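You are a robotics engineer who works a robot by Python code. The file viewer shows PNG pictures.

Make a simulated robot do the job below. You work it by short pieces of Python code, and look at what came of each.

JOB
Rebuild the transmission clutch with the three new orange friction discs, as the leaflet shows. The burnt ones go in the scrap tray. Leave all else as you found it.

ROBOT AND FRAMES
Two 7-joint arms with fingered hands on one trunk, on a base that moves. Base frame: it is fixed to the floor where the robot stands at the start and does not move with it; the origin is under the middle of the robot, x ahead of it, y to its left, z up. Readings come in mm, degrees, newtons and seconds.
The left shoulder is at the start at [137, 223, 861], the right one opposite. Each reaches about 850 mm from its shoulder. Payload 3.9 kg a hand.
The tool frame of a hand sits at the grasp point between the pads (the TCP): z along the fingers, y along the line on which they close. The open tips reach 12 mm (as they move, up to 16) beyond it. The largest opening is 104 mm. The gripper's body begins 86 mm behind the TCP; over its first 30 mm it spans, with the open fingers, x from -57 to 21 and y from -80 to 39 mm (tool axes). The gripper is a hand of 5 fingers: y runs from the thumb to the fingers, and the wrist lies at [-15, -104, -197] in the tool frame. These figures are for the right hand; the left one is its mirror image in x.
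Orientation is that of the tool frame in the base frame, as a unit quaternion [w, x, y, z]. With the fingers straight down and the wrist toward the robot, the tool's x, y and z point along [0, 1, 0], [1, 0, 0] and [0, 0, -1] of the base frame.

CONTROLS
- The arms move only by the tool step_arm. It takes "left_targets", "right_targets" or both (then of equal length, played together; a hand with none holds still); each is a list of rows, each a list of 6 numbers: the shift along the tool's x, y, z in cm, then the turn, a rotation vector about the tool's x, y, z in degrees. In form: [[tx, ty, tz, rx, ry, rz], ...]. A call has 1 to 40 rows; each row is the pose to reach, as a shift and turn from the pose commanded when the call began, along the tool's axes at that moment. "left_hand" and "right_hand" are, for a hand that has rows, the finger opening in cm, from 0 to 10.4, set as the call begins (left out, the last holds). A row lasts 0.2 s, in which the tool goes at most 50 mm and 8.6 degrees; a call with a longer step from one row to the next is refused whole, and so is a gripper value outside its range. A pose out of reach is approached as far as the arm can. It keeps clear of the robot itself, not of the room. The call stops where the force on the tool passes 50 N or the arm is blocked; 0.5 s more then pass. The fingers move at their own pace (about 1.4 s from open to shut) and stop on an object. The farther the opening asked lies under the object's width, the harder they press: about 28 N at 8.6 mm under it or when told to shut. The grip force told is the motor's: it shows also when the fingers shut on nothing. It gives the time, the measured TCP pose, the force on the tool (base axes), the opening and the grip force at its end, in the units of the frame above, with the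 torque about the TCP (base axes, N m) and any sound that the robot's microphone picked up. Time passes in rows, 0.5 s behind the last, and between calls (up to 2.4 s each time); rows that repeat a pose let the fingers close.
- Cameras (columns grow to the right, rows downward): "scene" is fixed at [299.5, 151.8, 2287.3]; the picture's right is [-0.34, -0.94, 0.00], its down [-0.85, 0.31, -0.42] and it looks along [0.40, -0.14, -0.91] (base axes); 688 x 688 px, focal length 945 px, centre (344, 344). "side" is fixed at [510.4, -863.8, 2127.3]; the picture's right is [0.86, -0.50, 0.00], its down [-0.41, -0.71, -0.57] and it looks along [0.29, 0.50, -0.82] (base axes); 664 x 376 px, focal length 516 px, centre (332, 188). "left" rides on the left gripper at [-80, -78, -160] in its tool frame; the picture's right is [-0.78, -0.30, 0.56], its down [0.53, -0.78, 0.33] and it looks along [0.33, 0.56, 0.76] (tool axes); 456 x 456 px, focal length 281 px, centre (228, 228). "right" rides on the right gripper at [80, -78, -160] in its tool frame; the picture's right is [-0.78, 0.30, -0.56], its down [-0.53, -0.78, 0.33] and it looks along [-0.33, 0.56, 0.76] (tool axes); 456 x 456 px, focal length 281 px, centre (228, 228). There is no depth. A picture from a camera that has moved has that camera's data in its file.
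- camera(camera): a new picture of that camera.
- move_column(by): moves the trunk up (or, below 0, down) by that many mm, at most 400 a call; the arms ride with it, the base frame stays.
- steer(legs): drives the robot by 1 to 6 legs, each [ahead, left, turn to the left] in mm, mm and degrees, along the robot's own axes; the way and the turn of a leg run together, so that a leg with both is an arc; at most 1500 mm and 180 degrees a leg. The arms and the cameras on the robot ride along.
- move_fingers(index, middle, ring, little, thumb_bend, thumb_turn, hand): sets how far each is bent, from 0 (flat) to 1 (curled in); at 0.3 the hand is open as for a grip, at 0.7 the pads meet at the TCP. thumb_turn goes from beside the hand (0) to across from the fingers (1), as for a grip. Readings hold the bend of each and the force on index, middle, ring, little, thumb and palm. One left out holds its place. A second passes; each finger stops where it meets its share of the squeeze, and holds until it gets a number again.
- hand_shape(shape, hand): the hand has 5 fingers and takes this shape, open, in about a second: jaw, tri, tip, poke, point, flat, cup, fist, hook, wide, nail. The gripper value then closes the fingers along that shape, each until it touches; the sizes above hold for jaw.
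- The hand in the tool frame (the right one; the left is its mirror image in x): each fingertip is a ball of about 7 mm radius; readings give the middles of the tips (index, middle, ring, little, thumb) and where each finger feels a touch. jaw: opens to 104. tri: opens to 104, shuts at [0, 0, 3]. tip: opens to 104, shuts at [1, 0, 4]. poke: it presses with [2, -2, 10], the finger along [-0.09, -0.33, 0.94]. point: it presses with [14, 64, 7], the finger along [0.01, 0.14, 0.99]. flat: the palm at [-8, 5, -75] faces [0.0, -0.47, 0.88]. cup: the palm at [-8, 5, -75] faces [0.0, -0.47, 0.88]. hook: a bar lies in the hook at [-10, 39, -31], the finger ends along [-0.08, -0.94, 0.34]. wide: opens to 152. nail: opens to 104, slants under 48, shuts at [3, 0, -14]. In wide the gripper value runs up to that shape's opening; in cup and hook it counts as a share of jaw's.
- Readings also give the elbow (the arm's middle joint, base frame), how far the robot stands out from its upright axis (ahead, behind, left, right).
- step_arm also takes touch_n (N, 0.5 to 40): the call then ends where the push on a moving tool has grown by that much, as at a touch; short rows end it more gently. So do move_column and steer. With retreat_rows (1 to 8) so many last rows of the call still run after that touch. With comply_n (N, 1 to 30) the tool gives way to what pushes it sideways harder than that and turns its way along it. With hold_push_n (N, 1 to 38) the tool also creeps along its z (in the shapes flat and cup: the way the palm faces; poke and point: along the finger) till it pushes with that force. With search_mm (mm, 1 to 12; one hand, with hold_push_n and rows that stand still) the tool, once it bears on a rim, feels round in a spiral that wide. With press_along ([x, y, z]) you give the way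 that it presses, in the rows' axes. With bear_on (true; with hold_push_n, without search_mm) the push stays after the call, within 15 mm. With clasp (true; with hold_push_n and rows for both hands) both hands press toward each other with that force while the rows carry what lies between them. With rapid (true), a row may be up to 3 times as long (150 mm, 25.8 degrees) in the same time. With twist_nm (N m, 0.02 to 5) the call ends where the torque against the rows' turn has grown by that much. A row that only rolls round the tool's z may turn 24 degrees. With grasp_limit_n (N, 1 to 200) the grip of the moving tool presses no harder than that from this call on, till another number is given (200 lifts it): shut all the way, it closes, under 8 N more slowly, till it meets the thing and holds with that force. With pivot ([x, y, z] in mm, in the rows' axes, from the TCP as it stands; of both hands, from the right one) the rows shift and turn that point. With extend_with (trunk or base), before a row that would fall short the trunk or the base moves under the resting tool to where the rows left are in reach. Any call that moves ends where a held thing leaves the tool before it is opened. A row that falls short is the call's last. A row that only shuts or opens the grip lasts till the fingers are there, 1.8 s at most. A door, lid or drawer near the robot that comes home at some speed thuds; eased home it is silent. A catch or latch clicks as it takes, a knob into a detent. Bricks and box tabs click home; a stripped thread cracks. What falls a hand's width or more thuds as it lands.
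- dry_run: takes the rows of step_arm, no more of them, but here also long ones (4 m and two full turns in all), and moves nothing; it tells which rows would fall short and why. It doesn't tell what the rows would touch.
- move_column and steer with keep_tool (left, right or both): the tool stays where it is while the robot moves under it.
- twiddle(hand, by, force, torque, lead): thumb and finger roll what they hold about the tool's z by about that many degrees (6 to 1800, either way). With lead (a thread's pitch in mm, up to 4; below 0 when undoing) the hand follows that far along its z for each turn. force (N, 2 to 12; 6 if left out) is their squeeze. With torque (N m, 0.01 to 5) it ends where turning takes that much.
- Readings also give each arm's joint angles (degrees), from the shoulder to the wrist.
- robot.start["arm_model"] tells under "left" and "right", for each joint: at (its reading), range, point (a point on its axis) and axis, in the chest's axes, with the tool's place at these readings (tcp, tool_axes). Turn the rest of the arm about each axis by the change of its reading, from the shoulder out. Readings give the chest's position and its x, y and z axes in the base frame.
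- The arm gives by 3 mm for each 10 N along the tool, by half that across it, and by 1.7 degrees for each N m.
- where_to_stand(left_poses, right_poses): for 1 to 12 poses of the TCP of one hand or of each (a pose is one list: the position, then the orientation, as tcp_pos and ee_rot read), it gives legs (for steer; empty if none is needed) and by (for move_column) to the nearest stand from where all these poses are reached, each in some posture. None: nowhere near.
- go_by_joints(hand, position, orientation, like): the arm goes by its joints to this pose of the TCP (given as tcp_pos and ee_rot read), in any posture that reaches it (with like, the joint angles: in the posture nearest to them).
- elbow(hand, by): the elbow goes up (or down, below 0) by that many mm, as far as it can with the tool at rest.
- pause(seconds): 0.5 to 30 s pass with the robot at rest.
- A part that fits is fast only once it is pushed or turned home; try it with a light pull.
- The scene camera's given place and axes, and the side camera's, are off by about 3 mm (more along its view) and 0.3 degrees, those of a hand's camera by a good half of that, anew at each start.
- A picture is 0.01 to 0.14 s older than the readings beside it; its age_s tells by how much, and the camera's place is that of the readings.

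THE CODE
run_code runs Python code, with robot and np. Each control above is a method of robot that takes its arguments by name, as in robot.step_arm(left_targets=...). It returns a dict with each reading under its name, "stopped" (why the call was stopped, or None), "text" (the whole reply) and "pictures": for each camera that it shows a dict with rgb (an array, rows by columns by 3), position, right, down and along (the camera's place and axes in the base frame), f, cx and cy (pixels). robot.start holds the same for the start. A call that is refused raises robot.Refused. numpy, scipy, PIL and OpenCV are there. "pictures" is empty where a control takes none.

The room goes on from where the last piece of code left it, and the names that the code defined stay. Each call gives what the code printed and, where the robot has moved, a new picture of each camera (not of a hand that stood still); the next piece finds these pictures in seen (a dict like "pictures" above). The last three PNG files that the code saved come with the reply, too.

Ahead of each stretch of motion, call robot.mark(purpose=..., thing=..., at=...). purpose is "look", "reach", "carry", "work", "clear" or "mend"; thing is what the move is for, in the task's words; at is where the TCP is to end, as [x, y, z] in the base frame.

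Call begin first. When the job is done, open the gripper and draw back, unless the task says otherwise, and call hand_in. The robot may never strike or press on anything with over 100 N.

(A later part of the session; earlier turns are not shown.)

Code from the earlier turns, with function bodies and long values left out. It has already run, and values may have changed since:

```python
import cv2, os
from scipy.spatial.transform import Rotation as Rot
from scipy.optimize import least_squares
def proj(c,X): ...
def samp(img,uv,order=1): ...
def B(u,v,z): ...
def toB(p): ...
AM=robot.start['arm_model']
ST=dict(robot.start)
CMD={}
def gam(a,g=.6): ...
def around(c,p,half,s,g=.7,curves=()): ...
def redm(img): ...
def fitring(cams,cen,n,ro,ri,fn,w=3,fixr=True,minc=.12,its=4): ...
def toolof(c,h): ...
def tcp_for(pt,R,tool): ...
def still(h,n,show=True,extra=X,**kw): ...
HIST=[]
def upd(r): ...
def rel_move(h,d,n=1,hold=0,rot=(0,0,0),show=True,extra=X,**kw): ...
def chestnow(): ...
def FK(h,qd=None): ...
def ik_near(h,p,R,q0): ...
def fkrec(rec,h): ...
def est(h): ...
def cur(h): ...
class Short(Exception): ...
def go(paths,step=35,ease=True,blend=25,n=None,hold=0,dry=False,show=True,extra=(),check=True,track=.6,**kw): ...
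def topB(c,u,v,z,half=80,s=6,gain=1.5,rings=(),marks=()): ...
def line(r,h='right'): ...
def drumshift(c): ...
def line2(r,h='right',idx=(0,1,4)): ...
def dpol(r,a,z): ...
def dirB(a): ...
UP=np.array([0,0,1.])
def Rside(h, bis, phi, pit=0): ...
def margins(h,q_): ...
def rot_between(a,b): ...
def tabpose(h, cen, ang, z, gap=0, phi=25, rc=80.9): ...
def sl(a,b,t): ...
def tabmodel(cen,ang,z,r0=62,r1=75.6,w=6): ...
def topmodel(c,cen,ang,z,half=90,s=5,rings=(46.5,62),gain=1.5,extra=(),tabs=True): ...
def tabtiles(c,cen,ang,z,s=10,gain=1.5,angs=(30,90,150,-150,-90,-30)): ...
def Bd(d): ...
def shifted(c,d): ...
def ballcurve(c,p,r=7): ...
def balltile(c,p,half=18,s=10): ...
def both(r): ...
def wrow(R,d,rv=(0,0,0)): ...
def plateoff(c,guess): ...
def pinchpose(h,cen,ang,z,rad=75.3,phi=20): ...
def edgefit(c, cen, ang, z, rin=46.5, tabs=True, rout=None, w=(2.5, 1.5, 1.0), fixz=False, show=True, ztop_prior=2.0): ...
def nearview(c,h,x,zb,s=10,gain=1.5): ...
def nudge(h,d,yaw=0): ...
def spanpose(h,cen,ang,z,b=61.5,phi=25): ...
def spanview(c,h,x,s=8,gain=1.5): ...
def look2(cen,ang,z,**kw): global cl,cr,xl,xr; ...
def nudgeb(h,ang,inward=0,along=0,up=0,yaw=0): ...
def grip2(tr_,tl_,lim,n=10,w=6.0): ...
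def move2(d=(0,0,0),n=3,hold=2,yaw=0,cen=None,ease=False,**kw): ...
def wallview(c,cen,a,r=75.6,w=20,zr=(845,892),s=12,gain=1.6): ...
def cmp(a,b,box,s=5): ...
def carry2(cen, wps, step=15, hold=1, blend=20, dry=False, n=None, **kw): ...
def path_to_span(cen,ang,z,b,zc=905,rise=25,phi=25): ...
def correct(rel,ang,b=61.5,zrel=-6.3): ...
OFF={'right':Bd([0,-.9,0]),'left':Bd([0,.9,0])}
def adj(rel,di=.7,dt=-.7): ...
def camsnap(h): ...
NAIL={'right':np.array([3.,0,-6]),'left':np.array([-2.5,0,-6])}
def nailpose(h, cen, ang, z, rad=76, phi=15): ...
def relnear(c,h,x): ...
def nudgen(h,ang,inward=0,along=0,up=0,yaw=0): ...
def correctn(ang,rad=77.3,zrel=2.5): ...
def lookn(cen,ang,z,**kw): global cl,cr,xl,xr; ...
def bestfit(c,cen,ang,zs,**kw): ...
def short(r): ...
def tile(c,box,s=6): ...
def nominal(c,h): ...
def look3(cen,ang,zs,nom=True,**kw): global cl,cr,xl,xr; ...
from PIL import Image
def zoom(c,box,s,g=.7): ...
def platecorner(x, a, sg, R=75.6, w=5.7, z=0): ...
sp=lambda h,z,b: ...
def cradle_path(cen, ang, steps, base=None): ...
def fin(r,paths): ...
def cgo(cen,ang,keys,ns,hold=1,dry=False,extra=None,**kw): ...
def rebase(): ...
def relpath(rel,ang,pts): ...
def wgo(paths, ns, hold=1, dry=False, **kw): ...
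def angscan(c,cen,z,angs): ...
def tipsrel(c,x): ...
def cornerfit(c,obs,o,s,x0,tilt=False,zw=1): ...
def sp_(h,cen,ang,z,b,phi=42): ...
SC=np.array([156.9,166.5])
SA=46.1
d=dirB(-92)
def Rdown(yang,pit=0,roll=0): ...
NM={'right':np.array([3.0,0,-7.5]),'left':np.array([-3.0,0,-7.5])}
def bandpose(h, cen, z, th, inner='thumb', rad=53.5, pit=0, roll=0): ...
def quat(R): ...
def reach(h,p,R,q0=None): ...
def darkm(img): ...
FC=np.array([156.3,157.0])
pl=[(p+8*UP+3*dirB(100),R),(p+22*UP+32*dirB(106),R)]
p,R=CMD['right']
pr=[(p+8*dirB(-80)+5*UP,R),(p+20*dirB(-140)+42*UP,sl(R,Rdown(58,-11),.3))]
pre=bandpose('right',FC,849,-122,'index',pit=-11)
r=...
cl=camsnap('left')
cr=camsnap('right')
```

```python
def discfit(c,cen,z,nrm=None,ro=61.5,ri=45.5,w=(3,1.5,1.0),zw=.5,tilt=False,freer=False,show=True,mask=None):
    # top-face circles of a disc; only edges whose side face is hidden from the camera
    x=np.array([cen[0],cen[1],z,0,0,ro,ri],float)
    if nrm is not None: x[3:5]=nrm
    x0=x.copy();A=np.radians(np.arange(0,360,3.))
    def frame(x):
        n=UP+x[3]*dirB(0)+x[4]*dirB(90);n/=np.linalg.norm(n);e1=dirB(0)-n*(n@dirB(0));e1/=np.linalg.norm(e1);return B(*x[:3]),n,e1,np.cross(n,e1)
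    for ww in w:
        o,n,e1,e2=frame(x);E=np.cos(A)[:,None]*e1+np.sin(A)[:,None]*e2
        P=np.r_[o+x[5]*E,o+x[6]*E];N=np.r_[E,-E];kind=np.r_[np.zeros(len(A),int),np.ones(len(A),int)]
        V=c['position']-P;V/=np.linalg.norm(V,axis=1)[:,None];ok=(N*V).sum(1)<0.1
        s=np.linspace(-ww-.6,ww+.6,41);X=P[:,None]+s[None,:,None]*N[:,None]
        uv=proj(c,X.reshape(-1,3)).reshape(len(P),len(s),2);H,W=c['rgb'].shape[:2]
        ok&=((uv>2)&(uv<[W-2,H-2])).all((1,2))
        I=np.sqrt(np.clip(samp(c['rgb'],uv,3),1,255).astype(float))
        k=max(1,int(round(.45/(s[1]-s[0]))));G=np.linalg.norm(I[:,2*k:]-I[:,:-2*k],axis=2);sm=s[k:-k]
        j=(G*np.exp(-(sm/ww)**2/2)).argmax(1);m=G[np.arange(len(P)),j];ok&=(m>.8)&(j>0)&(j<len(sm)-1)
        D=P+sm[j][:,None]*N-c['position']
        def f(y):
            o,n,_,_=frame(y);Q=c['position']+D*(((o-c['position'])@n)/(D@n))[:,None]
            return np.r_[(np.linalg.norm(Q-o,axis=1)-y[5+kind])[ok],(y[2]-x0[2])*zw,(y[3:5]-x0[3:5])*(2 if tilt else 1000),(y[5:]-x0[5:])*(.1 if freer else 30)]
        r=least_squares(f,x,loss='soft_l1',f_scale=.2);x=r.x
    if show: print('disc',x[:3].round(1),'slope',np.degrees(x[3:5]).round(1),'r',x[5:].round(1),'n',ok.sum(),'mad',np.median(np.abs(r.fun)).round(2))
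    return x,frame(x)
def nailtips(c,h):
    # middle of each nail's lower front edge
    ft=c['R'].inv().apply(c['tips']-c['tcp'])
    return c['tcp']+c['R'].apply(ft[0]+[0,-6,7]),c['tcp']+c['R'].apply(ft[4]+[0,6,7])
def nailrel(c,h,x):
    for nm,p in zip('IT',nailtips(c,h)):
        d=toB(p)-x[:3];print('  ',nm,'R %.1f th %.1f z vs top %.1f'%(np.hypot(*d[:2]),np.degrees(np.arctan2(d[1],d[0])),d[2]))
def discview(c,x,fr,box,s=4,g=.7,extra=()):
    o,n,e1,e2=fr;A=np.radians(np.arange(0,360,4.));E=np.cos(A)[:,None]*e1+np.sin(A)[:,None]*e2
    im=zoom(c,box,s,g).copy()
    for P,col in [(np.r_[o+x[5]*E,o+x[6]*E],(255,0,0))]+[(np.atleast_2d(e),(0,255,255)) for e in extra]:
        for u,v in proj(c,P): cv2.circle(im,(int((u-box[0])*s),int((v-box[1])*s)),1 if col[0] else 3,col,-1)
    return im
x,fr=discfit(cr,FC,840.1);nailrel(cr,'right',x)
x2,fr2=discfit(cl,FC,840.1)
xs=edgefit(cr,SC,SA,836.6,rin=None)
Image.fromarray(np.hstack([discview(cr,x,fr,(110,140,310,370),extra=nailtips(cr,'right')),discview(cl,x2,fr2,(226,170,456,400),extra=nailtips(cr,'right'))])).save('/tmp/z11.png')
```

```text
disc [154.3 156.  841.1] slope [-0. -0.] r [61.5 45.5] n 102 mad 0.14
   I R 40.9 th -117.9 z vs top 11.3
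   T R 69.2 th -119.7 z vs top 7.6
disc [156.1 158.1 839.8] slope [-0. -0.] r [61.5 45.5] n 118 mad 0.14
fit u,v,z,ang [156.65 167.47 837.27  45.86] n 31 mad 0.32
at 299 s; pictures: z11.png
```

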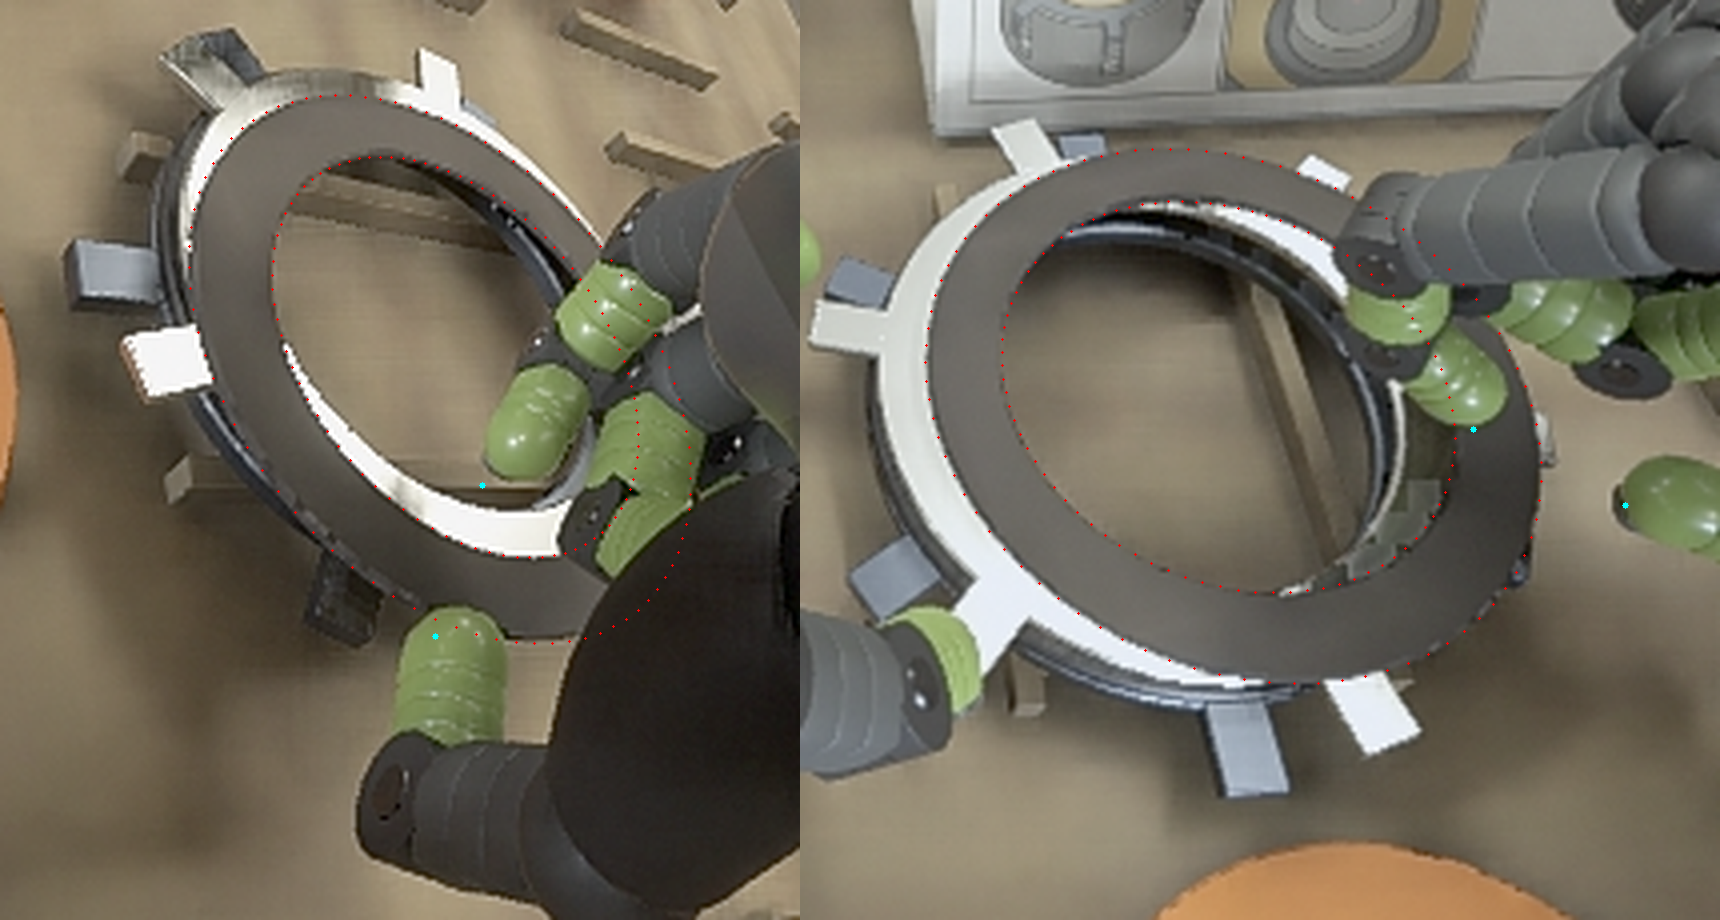

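```python
p,R=CMD['right'];t=p+1.2*dirB(58)
robot.mark(purpose='reach',thing='top burnt friction disc',at=[float(x) for x in t-15*UP])
r=wgo({'right':[(t-9*UP,R),(t-17*UP,R)]},[3,5],hold=0,right_hand=2.2,touch_n=1.2,grasp_limit_n=1)
cr=camsnap('right');cl=camsnap('left')
x,fr=discfit(cr,FC,840.5);nailrel(cr,'right',x)
x2,fr2=discfit(cl,FC,840.1)
Image.fromarray(np.hstack([discview(cr,x,fr,(110,140,310,370),extra=nailtips(cr,'right')),discview(cl,x2,fr2,(226,170,456,400),extra=nailtips(cr,'right'))])).save('/tmp/z12.png')
```

```text
t 300.9 [131.6 112.3 824.9] F None M [0.03, -0.03, 0.03] w 22.8 g 0.1 
      0 1.1 tip [2.3, 19.3, -13.6] touch [5.8, 13.5, -5.9]
      1 0.0 tip [-9.2, -3.8, -46.5] touch None
      4 0.0 tip [1.5, -19.6, -14.7] touch None
[-0.4  1.1 -0.1] [0.5, -0.2, 0.3] [76.5, -4.6, -92.3, 50.9, 78.7, -30.8, -1.1]
disc [155.2 156.3 840.2] slope [-0. -0.] r [61.5 45.5] n 97 mad 0.25
   I R 38.7 th -120.1 z vs top -4.8
   T R 65.3 th -120.2 z vs top -8.9
disc [156. 158. 840.] slope [-0.  0.] r [61.5 45.5] n 115 mad 0.15
at 301 s; pictures: scene, right, side, z12.png
```

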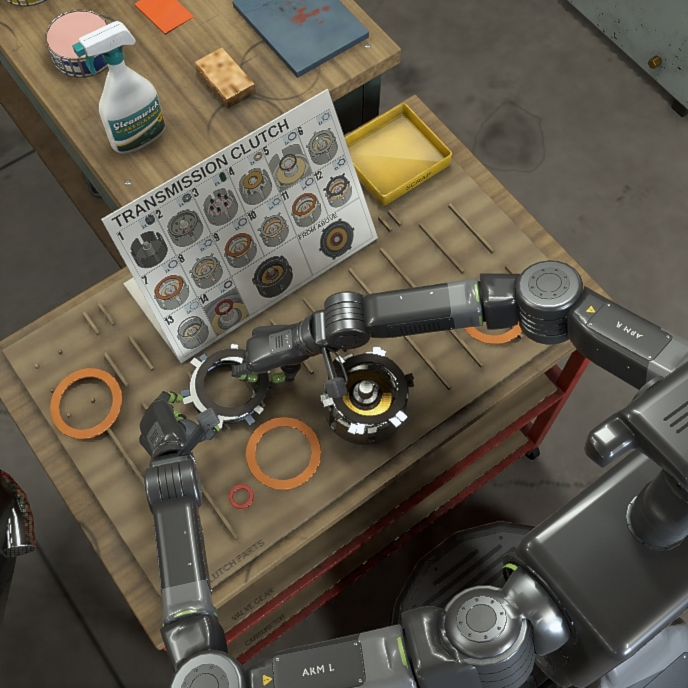

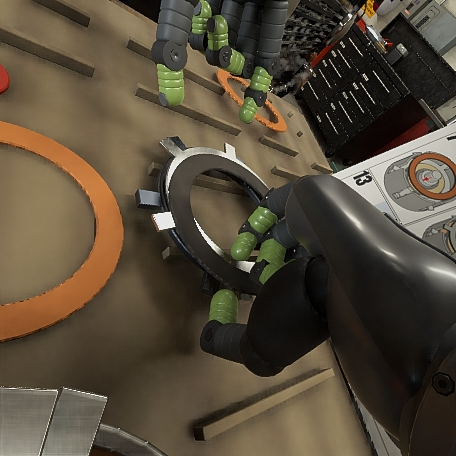

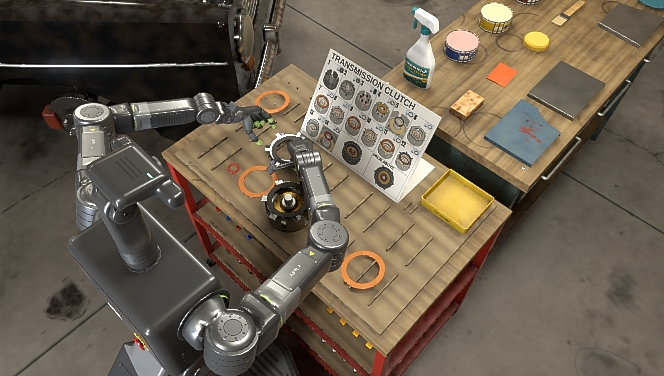

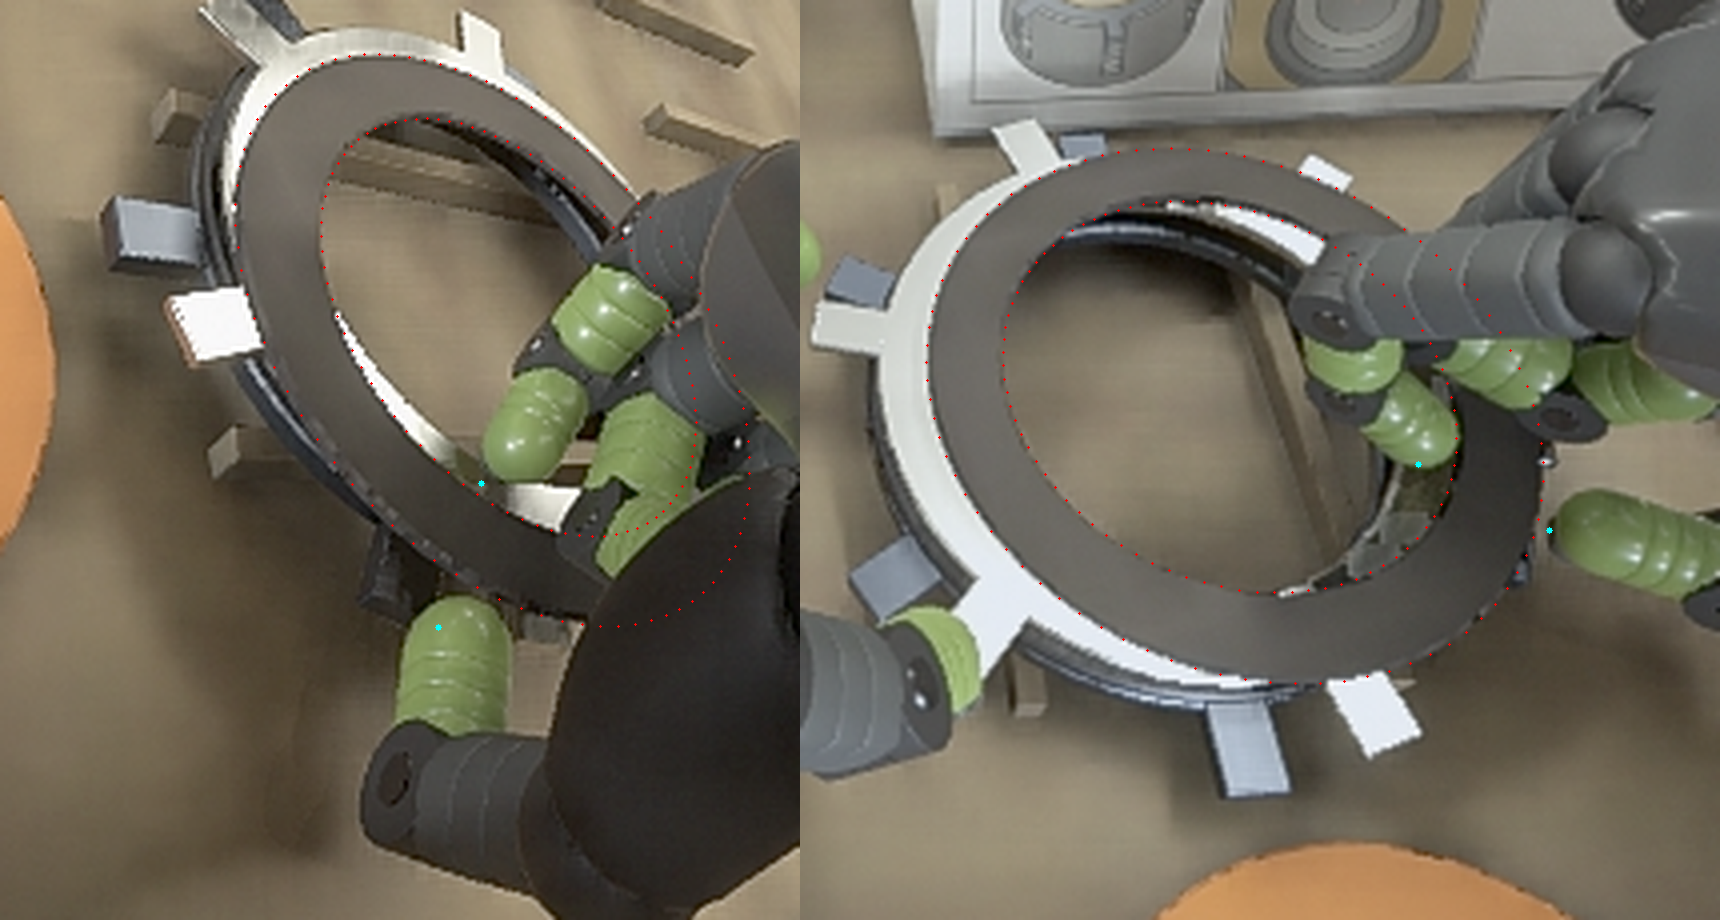

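```python
def pitched(h,pose,dp,pivot,d=(0,0,0)):
    p,R=pose;c=p+R.apply(pivot);R1=R*Rot.from_euler('x',dp,degrees=True);return (c-R1.apply(pivot)+np.array(d),R1)
t=pitched('right',CMD['right'],5,[3,13,-6.5],1.3*dirB(-120))
robot.mark(purpose='reach',thing='top burnt friction disc',at=[float(x) for x in t[0]])
r=wgo({'right':[t]},[2],hold=7,right_hand=0,grasp_limit_n=6)
cr=camsnap('right');cl=camsnap('left')
x,fr=discfit(cr,FC,840.5,tilt=True);nailrel(cr,'right',x)
x2,fr2=discfit(cl,FC,840.1,tilt=True)
Image.fromarray(np.hstack([discview(cr,x,fr,(110,140,310,370),extra=nailtips(cr,'right')),discview(cl,x2,fr2,(226,170,456,400),extra=nailtips(cr,'right'))])).save('/tmp/z13.png')
```

```text
t 303.2 [131.2 110.1 828.2] F [0.47, 0.5, 2.21] M [0.01, 0.05, 0.01] w 9.5 g 6.2 
      0 5.5 tip [3.5, 11.0, -13.6] touch [0.3, 5.9, -7.8]
      1 0.0 tip [-9.1, -2.7, -56.3] touch None
      4 5.9 tip [3.5, -13.9, -14.5] touch [3.7, -9.2, -10.2]
[0.3 0.6 2.1] [0.6, 0.0, 2.1] [78.0, -7.5, -91.8, 46.5, 81.8, -36.9, -4.0]
disc [157.3 157.7 839.9] slope [ 0.4 -1. ] r [61.5 45.5] n 59 mad 0.37
   I R 51.3 th -122.0 z vs top -4.7
   T R 64.3 th -122.0 z vs top -5.2
disc [158.2 153.3 839.3] slope [-0.8 -0.1] r [61.5 45.5] n 122 mad 0.14
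at 303 s; pictures: scene, right, side, z13.png
```

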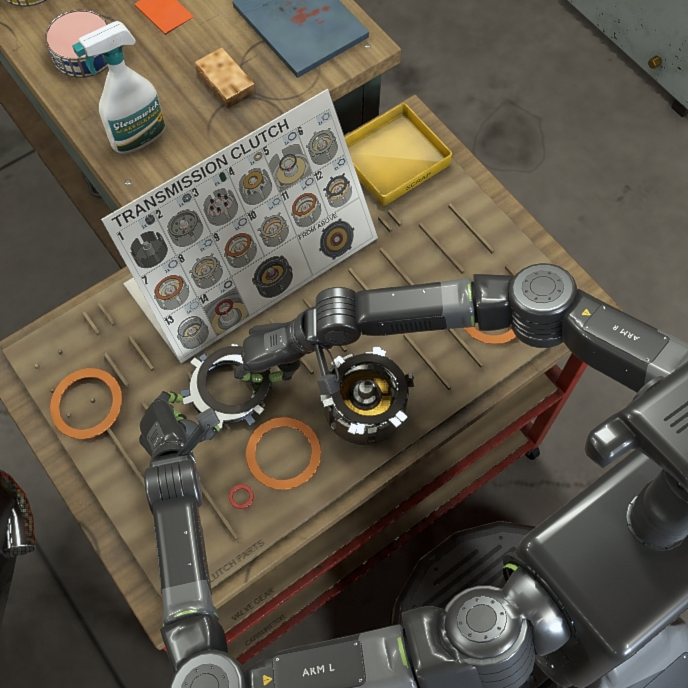

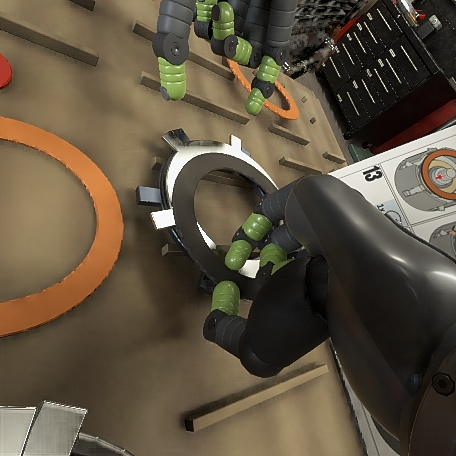

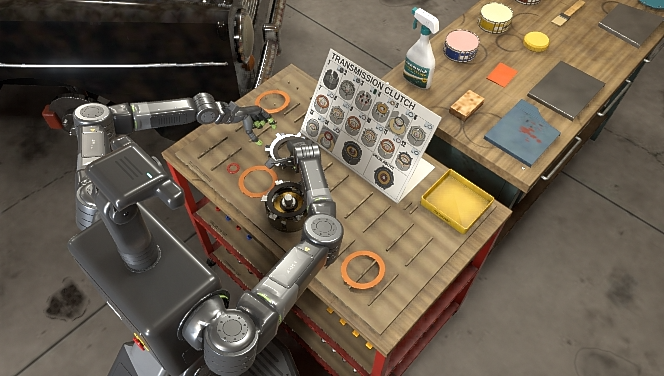

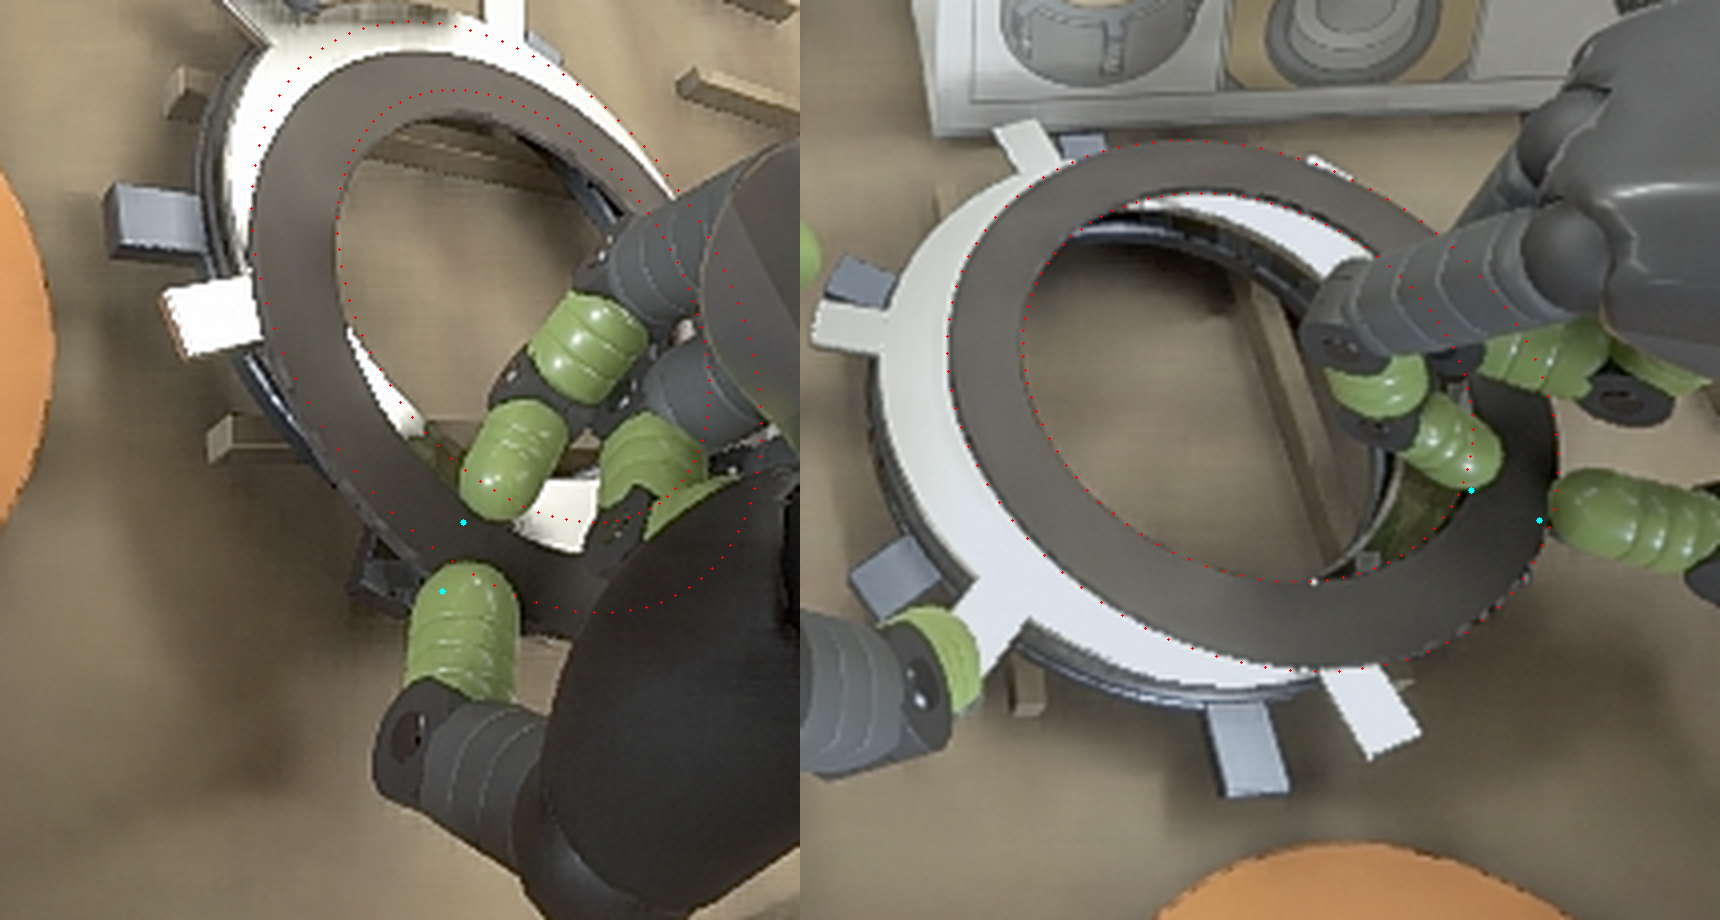

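```python
t1=pitched('right',CMD['right'],0,[3,-9,-7.5],5*UP);t2=pitched('right',CMD['right'],9,[3,-9,-7.5],8*UP)
robot.mark(purpose='carry',thing='top burnt friction disc',at=[float(x) for x in t2[0]])
r=wgo({'right':[t1,t2]},[2,3],hold=1)
def dlook(cen,z,nrm=None,name='/tmp/z14.png'):
    global cl,cr,x,x2,fr,fr2
    cr=camsnap('right');cl=camsnap('left')
    x2,fr2=discfit(cl,cen,z,nrm=nrm,tilt=True,zw=.05,w=(4,3,1.5,1))
    x,fr=discfit(cr,x2[:2]+[-.5,-1.5],x2[2],nrm=x2[3:5],tilt=True,zw=.2);nailrel(cr,'right',x)
    Image.fromarray(np.hstack([discview(cr,x,fr,(110,140,310,370),extra=nailtips(cr,'right')),discview(cl,x2,fr2,(226,170,456,400),extra=nailtips(cr,'right'))])).save(name)
dlook([158.2,153.3],842)
```

```text
t 304.8 [130.4 110.1 833.5] F None M [-0.01, 0.0, 0.03] w 9.8 g 3.1 
      0 3.3 tip [2.7, 10.7, -13.9] touch [-0.8, 4.8, -7.6]
      1 0.0 tip [-9.3, -3.9, -54.3] touch None
      4 4.2 tip [3.5, -13.9, -14.5] touch [1.1, -9.0, -8.2]
[0.1 1.6 0.9] [0.4, -0.3, -0.2] [80.1, -15.6, -90.1, 33.1, 86.4, -47.9, -11.0]
disc [160.9 151.5 842.1] slope [0.7 2.3] r [61.5 45.5] n 120 mad 0.16
disc [160.4 151.9 841.6] slope [1.3 1.9] r [61.5 45.5] n 99 mad 0.22
   I R 47.7 th -129.9 z vs top -1.4
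   T R 60.2 th -129.0 z vs top -0.1
at 305 s; pictures: scene, right, side, z14.png
```

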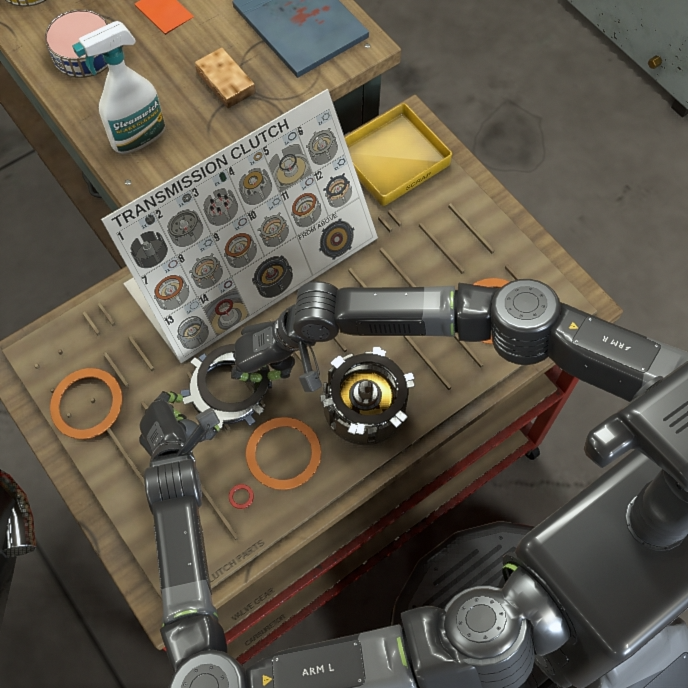

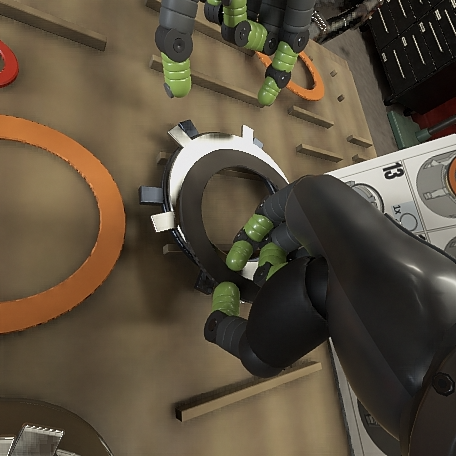

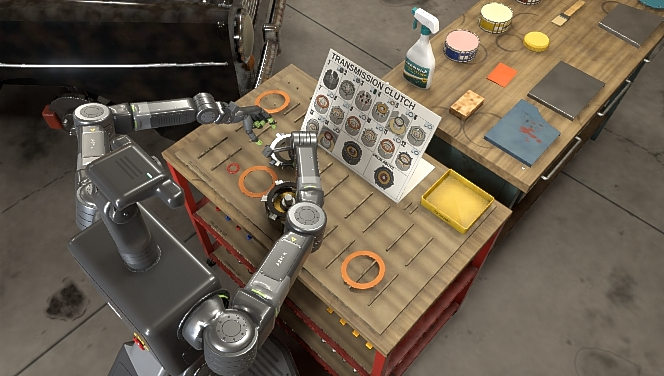

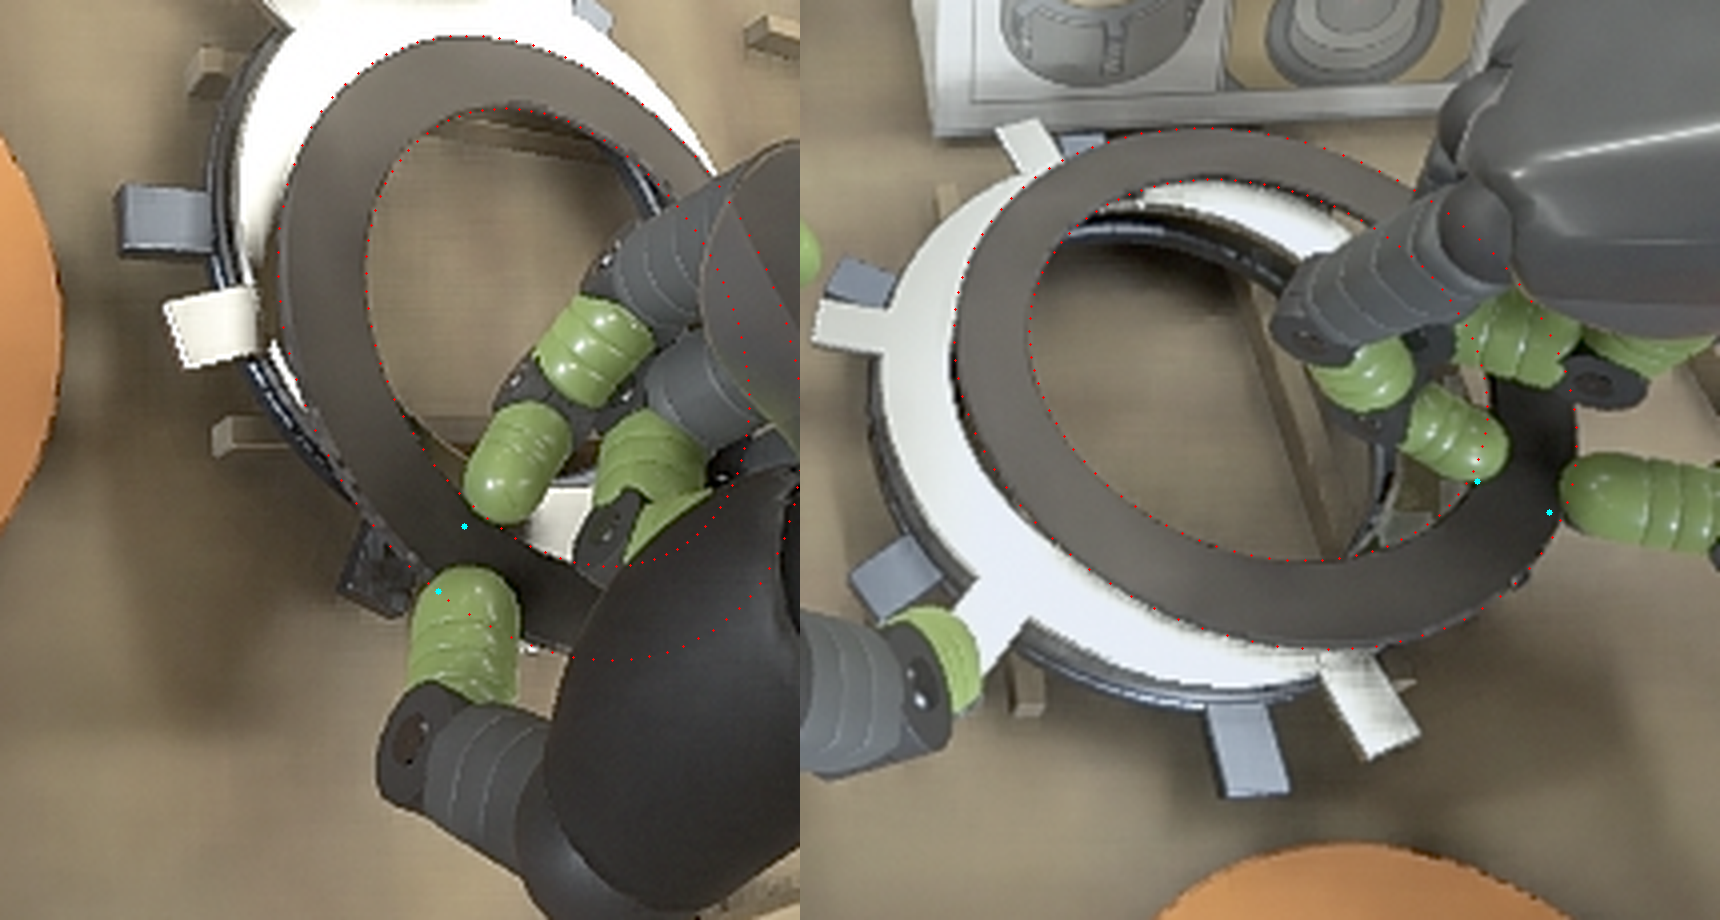

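```python
t1=CMD['right'];t2=pitched('right',CMD['right'],-12,[3,-2,-7.5],6*UP)
robot.mark(purpose='carry',thing='top burnt friction disc',at=[float(x) for x in t2[0]])
r=wgo({'right':[t1,t2]},[3,4],hold=1,right_hand=0,grasp_limit_n=9)
dlook([160.9,151.5],848,name='/tmp/z15.png')
```

```text
t 307.0 [131.7 110.1 839.6] F None M [-0.01, -0.04, 0.0] w 0.1 g 1.4 stopped in row 8 (right hand): the held thing left the tool; the commanded pose is now the measured one
      0 0.0 tip [4.4, 4.3, -13.2] touch None
      1 0.0 tip [-8.8, -4.1, -48.1] touch None
      4 0.0 tip [3.2, -7.2, -14.9] touch None
[0.5 0.3 0.5] [-0.7, 0.6, -0.9] [79.0, -5.0, -93.0, 50.9, 81.1, -34.0, -1.0]
disc [160.5 153.3 842.9] slope [-2.8  6.1] r [61.5 45.5] n 110 mad 0.23
disc [158.9 151.5 843.5] slope [-1.8  3.1] r [61.5 45.5] n 86 mad 0.27
   I R 52.7 th -127.5 z vs top 3.0
   T R 52.4 th -126.2 z vs top 4.8
at 307 s; pictures: scene, right, side, z15.png
```

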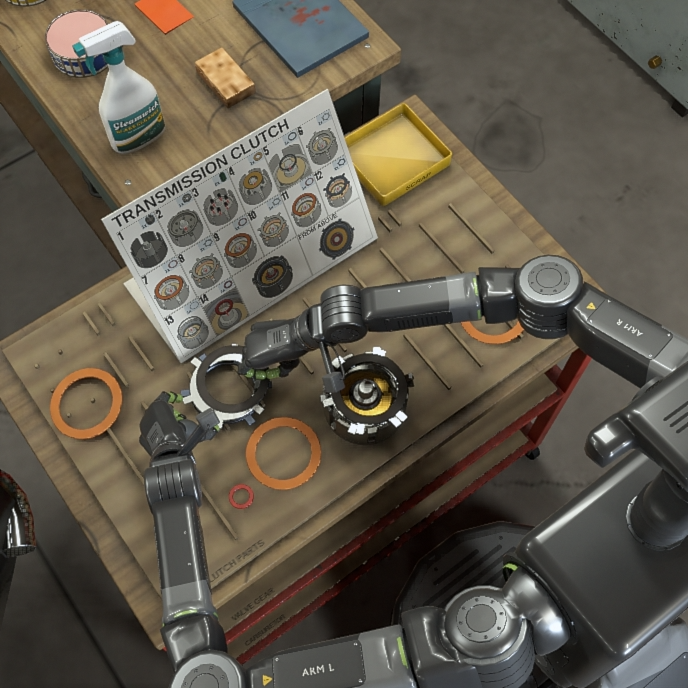

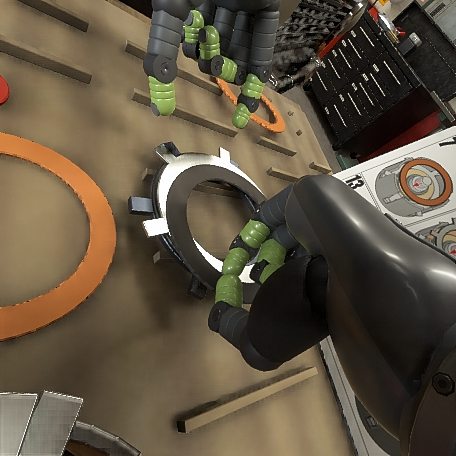

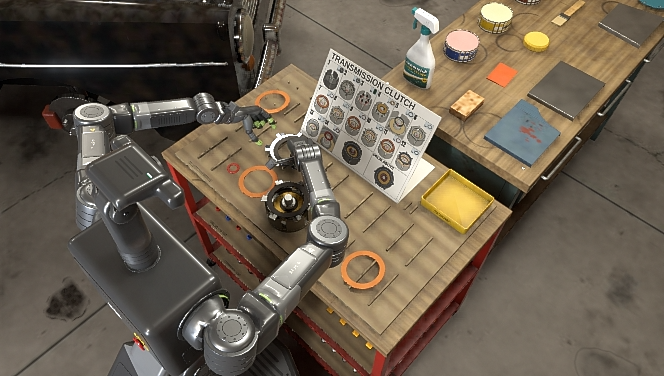

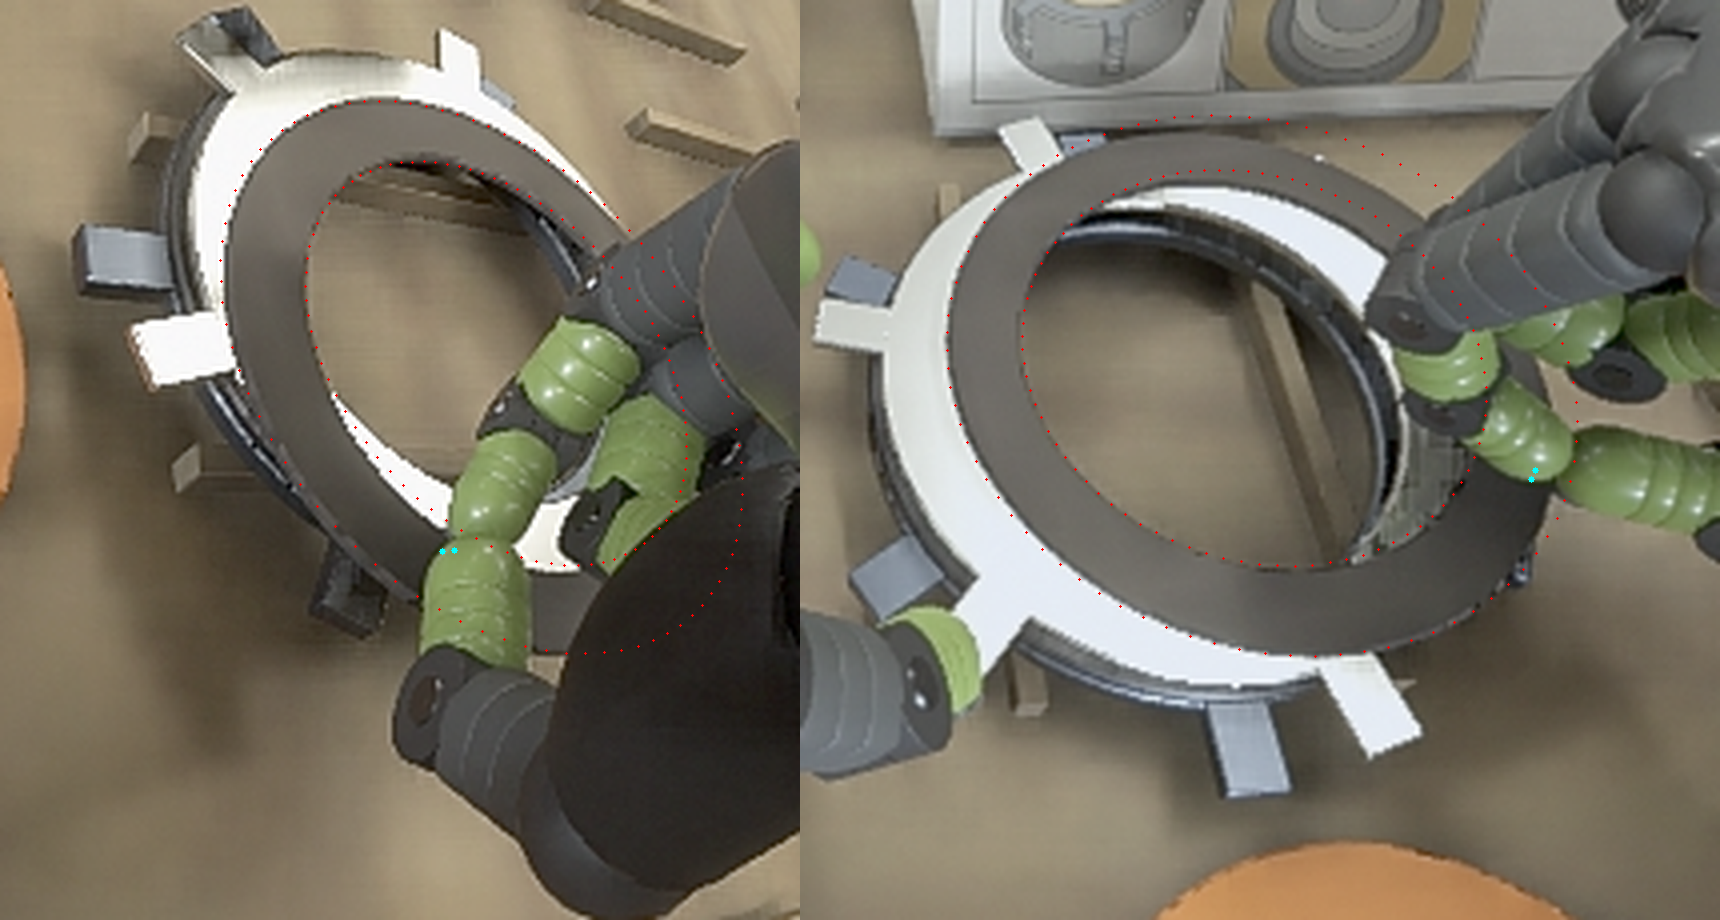

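```python
x2,fr2=discfit(cl,[159,153],840,w=(3,2,1));x,fr=discfit(cr,[158,152],840.3,w=(3,2,1))
xs=edgefit(cl,[157.5,168],46,836.6,rin=None)
def cagepose(h,thumb,yang,w,pit=0,roll=0):
    # thumb ball centre (board coordinates) with opening w, nail shape
    R=Rdown(yang,pit,roll);sx=1 if h=='right' else -1
    return B(*thumb)-R.apply([2.6*sx,-(w/2+8.2),-15.2])+OFF[h],R
for ya,pit in((70,-6),(80,-6),(65,-6),(70,0)):
    e=np.array([np.cos(np.radians(ya)),np.sin(np.radians(ya))]);t0=np.array([159,96.5])
    print(ya,pit,reach('right',*cagepose('right',(*t0,830),ya,40,pit)),reach('right',*cagepose('right',(*(t0+e*3),850),ya,10,5)),reach('right',*cagepose('right',(150,150,945),ya-20,0,-10)))
print(ST['chest position'],ST['trunk travel left (down, up)'])
```

```text
disc [160.1 153.7 840.1] slope [-0. -0.] r [61.5 45.5] n 124 mad 0.16
disc [159.7 151.8 840.8] slope [-0. -0.] r [61.5 45.5] n 95 mad 0.15
fit u,v,z,ang [156.96 168.09 837.93  45.67] n 44 mad 0.07
70 -6 (array([ 77., -23., -86.,   9., 112., -42., -55.]), np.float64(17.0)) (array([ 80., -23., -89.,  12., 103., -49., -43.]), np.float64(22.6)) (array([ 88., -16., -91.,  38.,  82., -40.,   6.]), np.float64(0.0))
80 -6 (array([ 77., -23., -82.,   8., 113., -46., -67.]), np.float64(25.7)) (array([ 81., -23., -89.,  11., 108., -51., -55.]), np.float64(29.3)) (array([ 86., -18., -82.,  29.,  92., -43., -19.]), np.float64(0.0))
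65 -6 (array([ 77., -23., -87.,  10., 109., -40., -48.]), np.float64(12.9)) (array([ 80., -23., -89.,  13., 100., -48., -36.]), np.float64(19.6)) (array([ 89., -15., -93.,  41.,  76., -40.,  18.]), np.float64(0.0))
70 0 (array([ 78., -23., -89.,  11., 107., -43., -47.]), np.float64(24.7)) (array([ 80., -23., -89.,  12., 103., -49., -43.]), np.float64(22.6)) (array([ 88., -16., -91.,  38.,  82., -40.,   6.]), np.float64(0.0))
[406.9, -284.9, 1157.3] [-272.0, 119.0]
at 307 s; pictures: none, as the robot has not moved
```

```python
def idxpose(h,pt,yang,w,pit=0):
    # lower front edge of the index nail at pt (board coordinates)
    R=Rdown(yang,pit);sx=1 if h=='right' else -1
    return B(*pt)-R.apply([2.6*sx,w/2+7.2-6,-13.5+7])+OFF[h],R
FC=np.array([159.9,152.7]);SC=np.array([156.9,167.0])
e=lambda a:np.array([np.cos(np.radians(a)),np.sin(np.radians(a))])
a0=FC+41.5*e(-130);a1=a0+4*e(-135)+11.5*e(-158);zz=840.3-2.6
t_end=SC+87*e(-141)
path=[idxpose('right',(*a0,846),52,34,-6),idxpose('right',(*a0,zz),50,34,-6),idxpose('right',(*a1,zz),46,34,-6)]
print([reach('right',*p) for p in path],reach('right',*cagepose('right',(*t_end,830),39,40,-4)))
robot.mark(purpose='mend',thing='top burnt friction disc',at=[float(x) for x in path[-1][0]])
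r=wgo({'right':path},[4,2,4],hold=0,right_hand=3.4,grasp_limit_n=1)
cr=camsnap('right');cl=camsnap('left')
x2,fr2=discfit(cl,FC+[-7,-5],840,w=(5,3,2,1));x,fr=discfit(cr,x2[:2]+[-.5,-1.5],840.3,w=(3,2,1));nailrel(cr,'right',x)
xs=edgefit(cl,[157.5,168],46,836.6,rin=None)
Image.fromarray(np.hstack([discview(cr,x,fr,(110,140,310,370),extra=nailtips(cr,'right')),discview(cl,x2,fr2,(226,170,456,400),extra=nailtips(cr,'right'))])).save('/tmp/z16.png')
```

```text
[(array([ 81.,  -5., -96.,  54.,  73., -37.,  14.]), np.float64(0.0)), (array([ 80.,  -5., -96.,  54.,  69., -36.,  19.]), np.float64(0.0)), (array([ 78.,  -2., -94.,  62.,  58., -41.,  32.]), np.float64(0.0))] (array([ 79., -11., -97.,  51.,  57., -42.,  39.]), np.float64(0.0))
t 309.3 [111.4  98.4 829.1] F None M [0.02, -0.04, -0.01] w 34.3 g 0.0 
      0 0.6 tip [1.9, 24.9, -13.1] touch [5.6, 20.7, -5.0]
      1 0.0 tip [-9.0, -3.3, -46.4] touch None
      4 0.0 tip [2.6, -25.2, -14.6] touch None
[ 1.9 -0.2 -0.3] [0.5, 1.0, 0.7] [77.9, -2.3, -93.0, 62.6, 56.0, -42.0, 31.7]
disc [154.2 149.4 840.2] slope [-0.  0.] r [61.5 45.5] n 127 mad 0.19
disc [152.5 147.6 840.7] slope [-0. -0.] r [61.5 45.5] n 104 mad 0.17
   I R 47.8 th -130.6 z vs top -2.4
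   T R 85.8 th -132.6 z vs top -4.8
fit u,v,z,ang [156.23 167.54 838.11  45.37] n 48 mad 0.11
at 309 s; pictures: scene, right, side, z16.png
```

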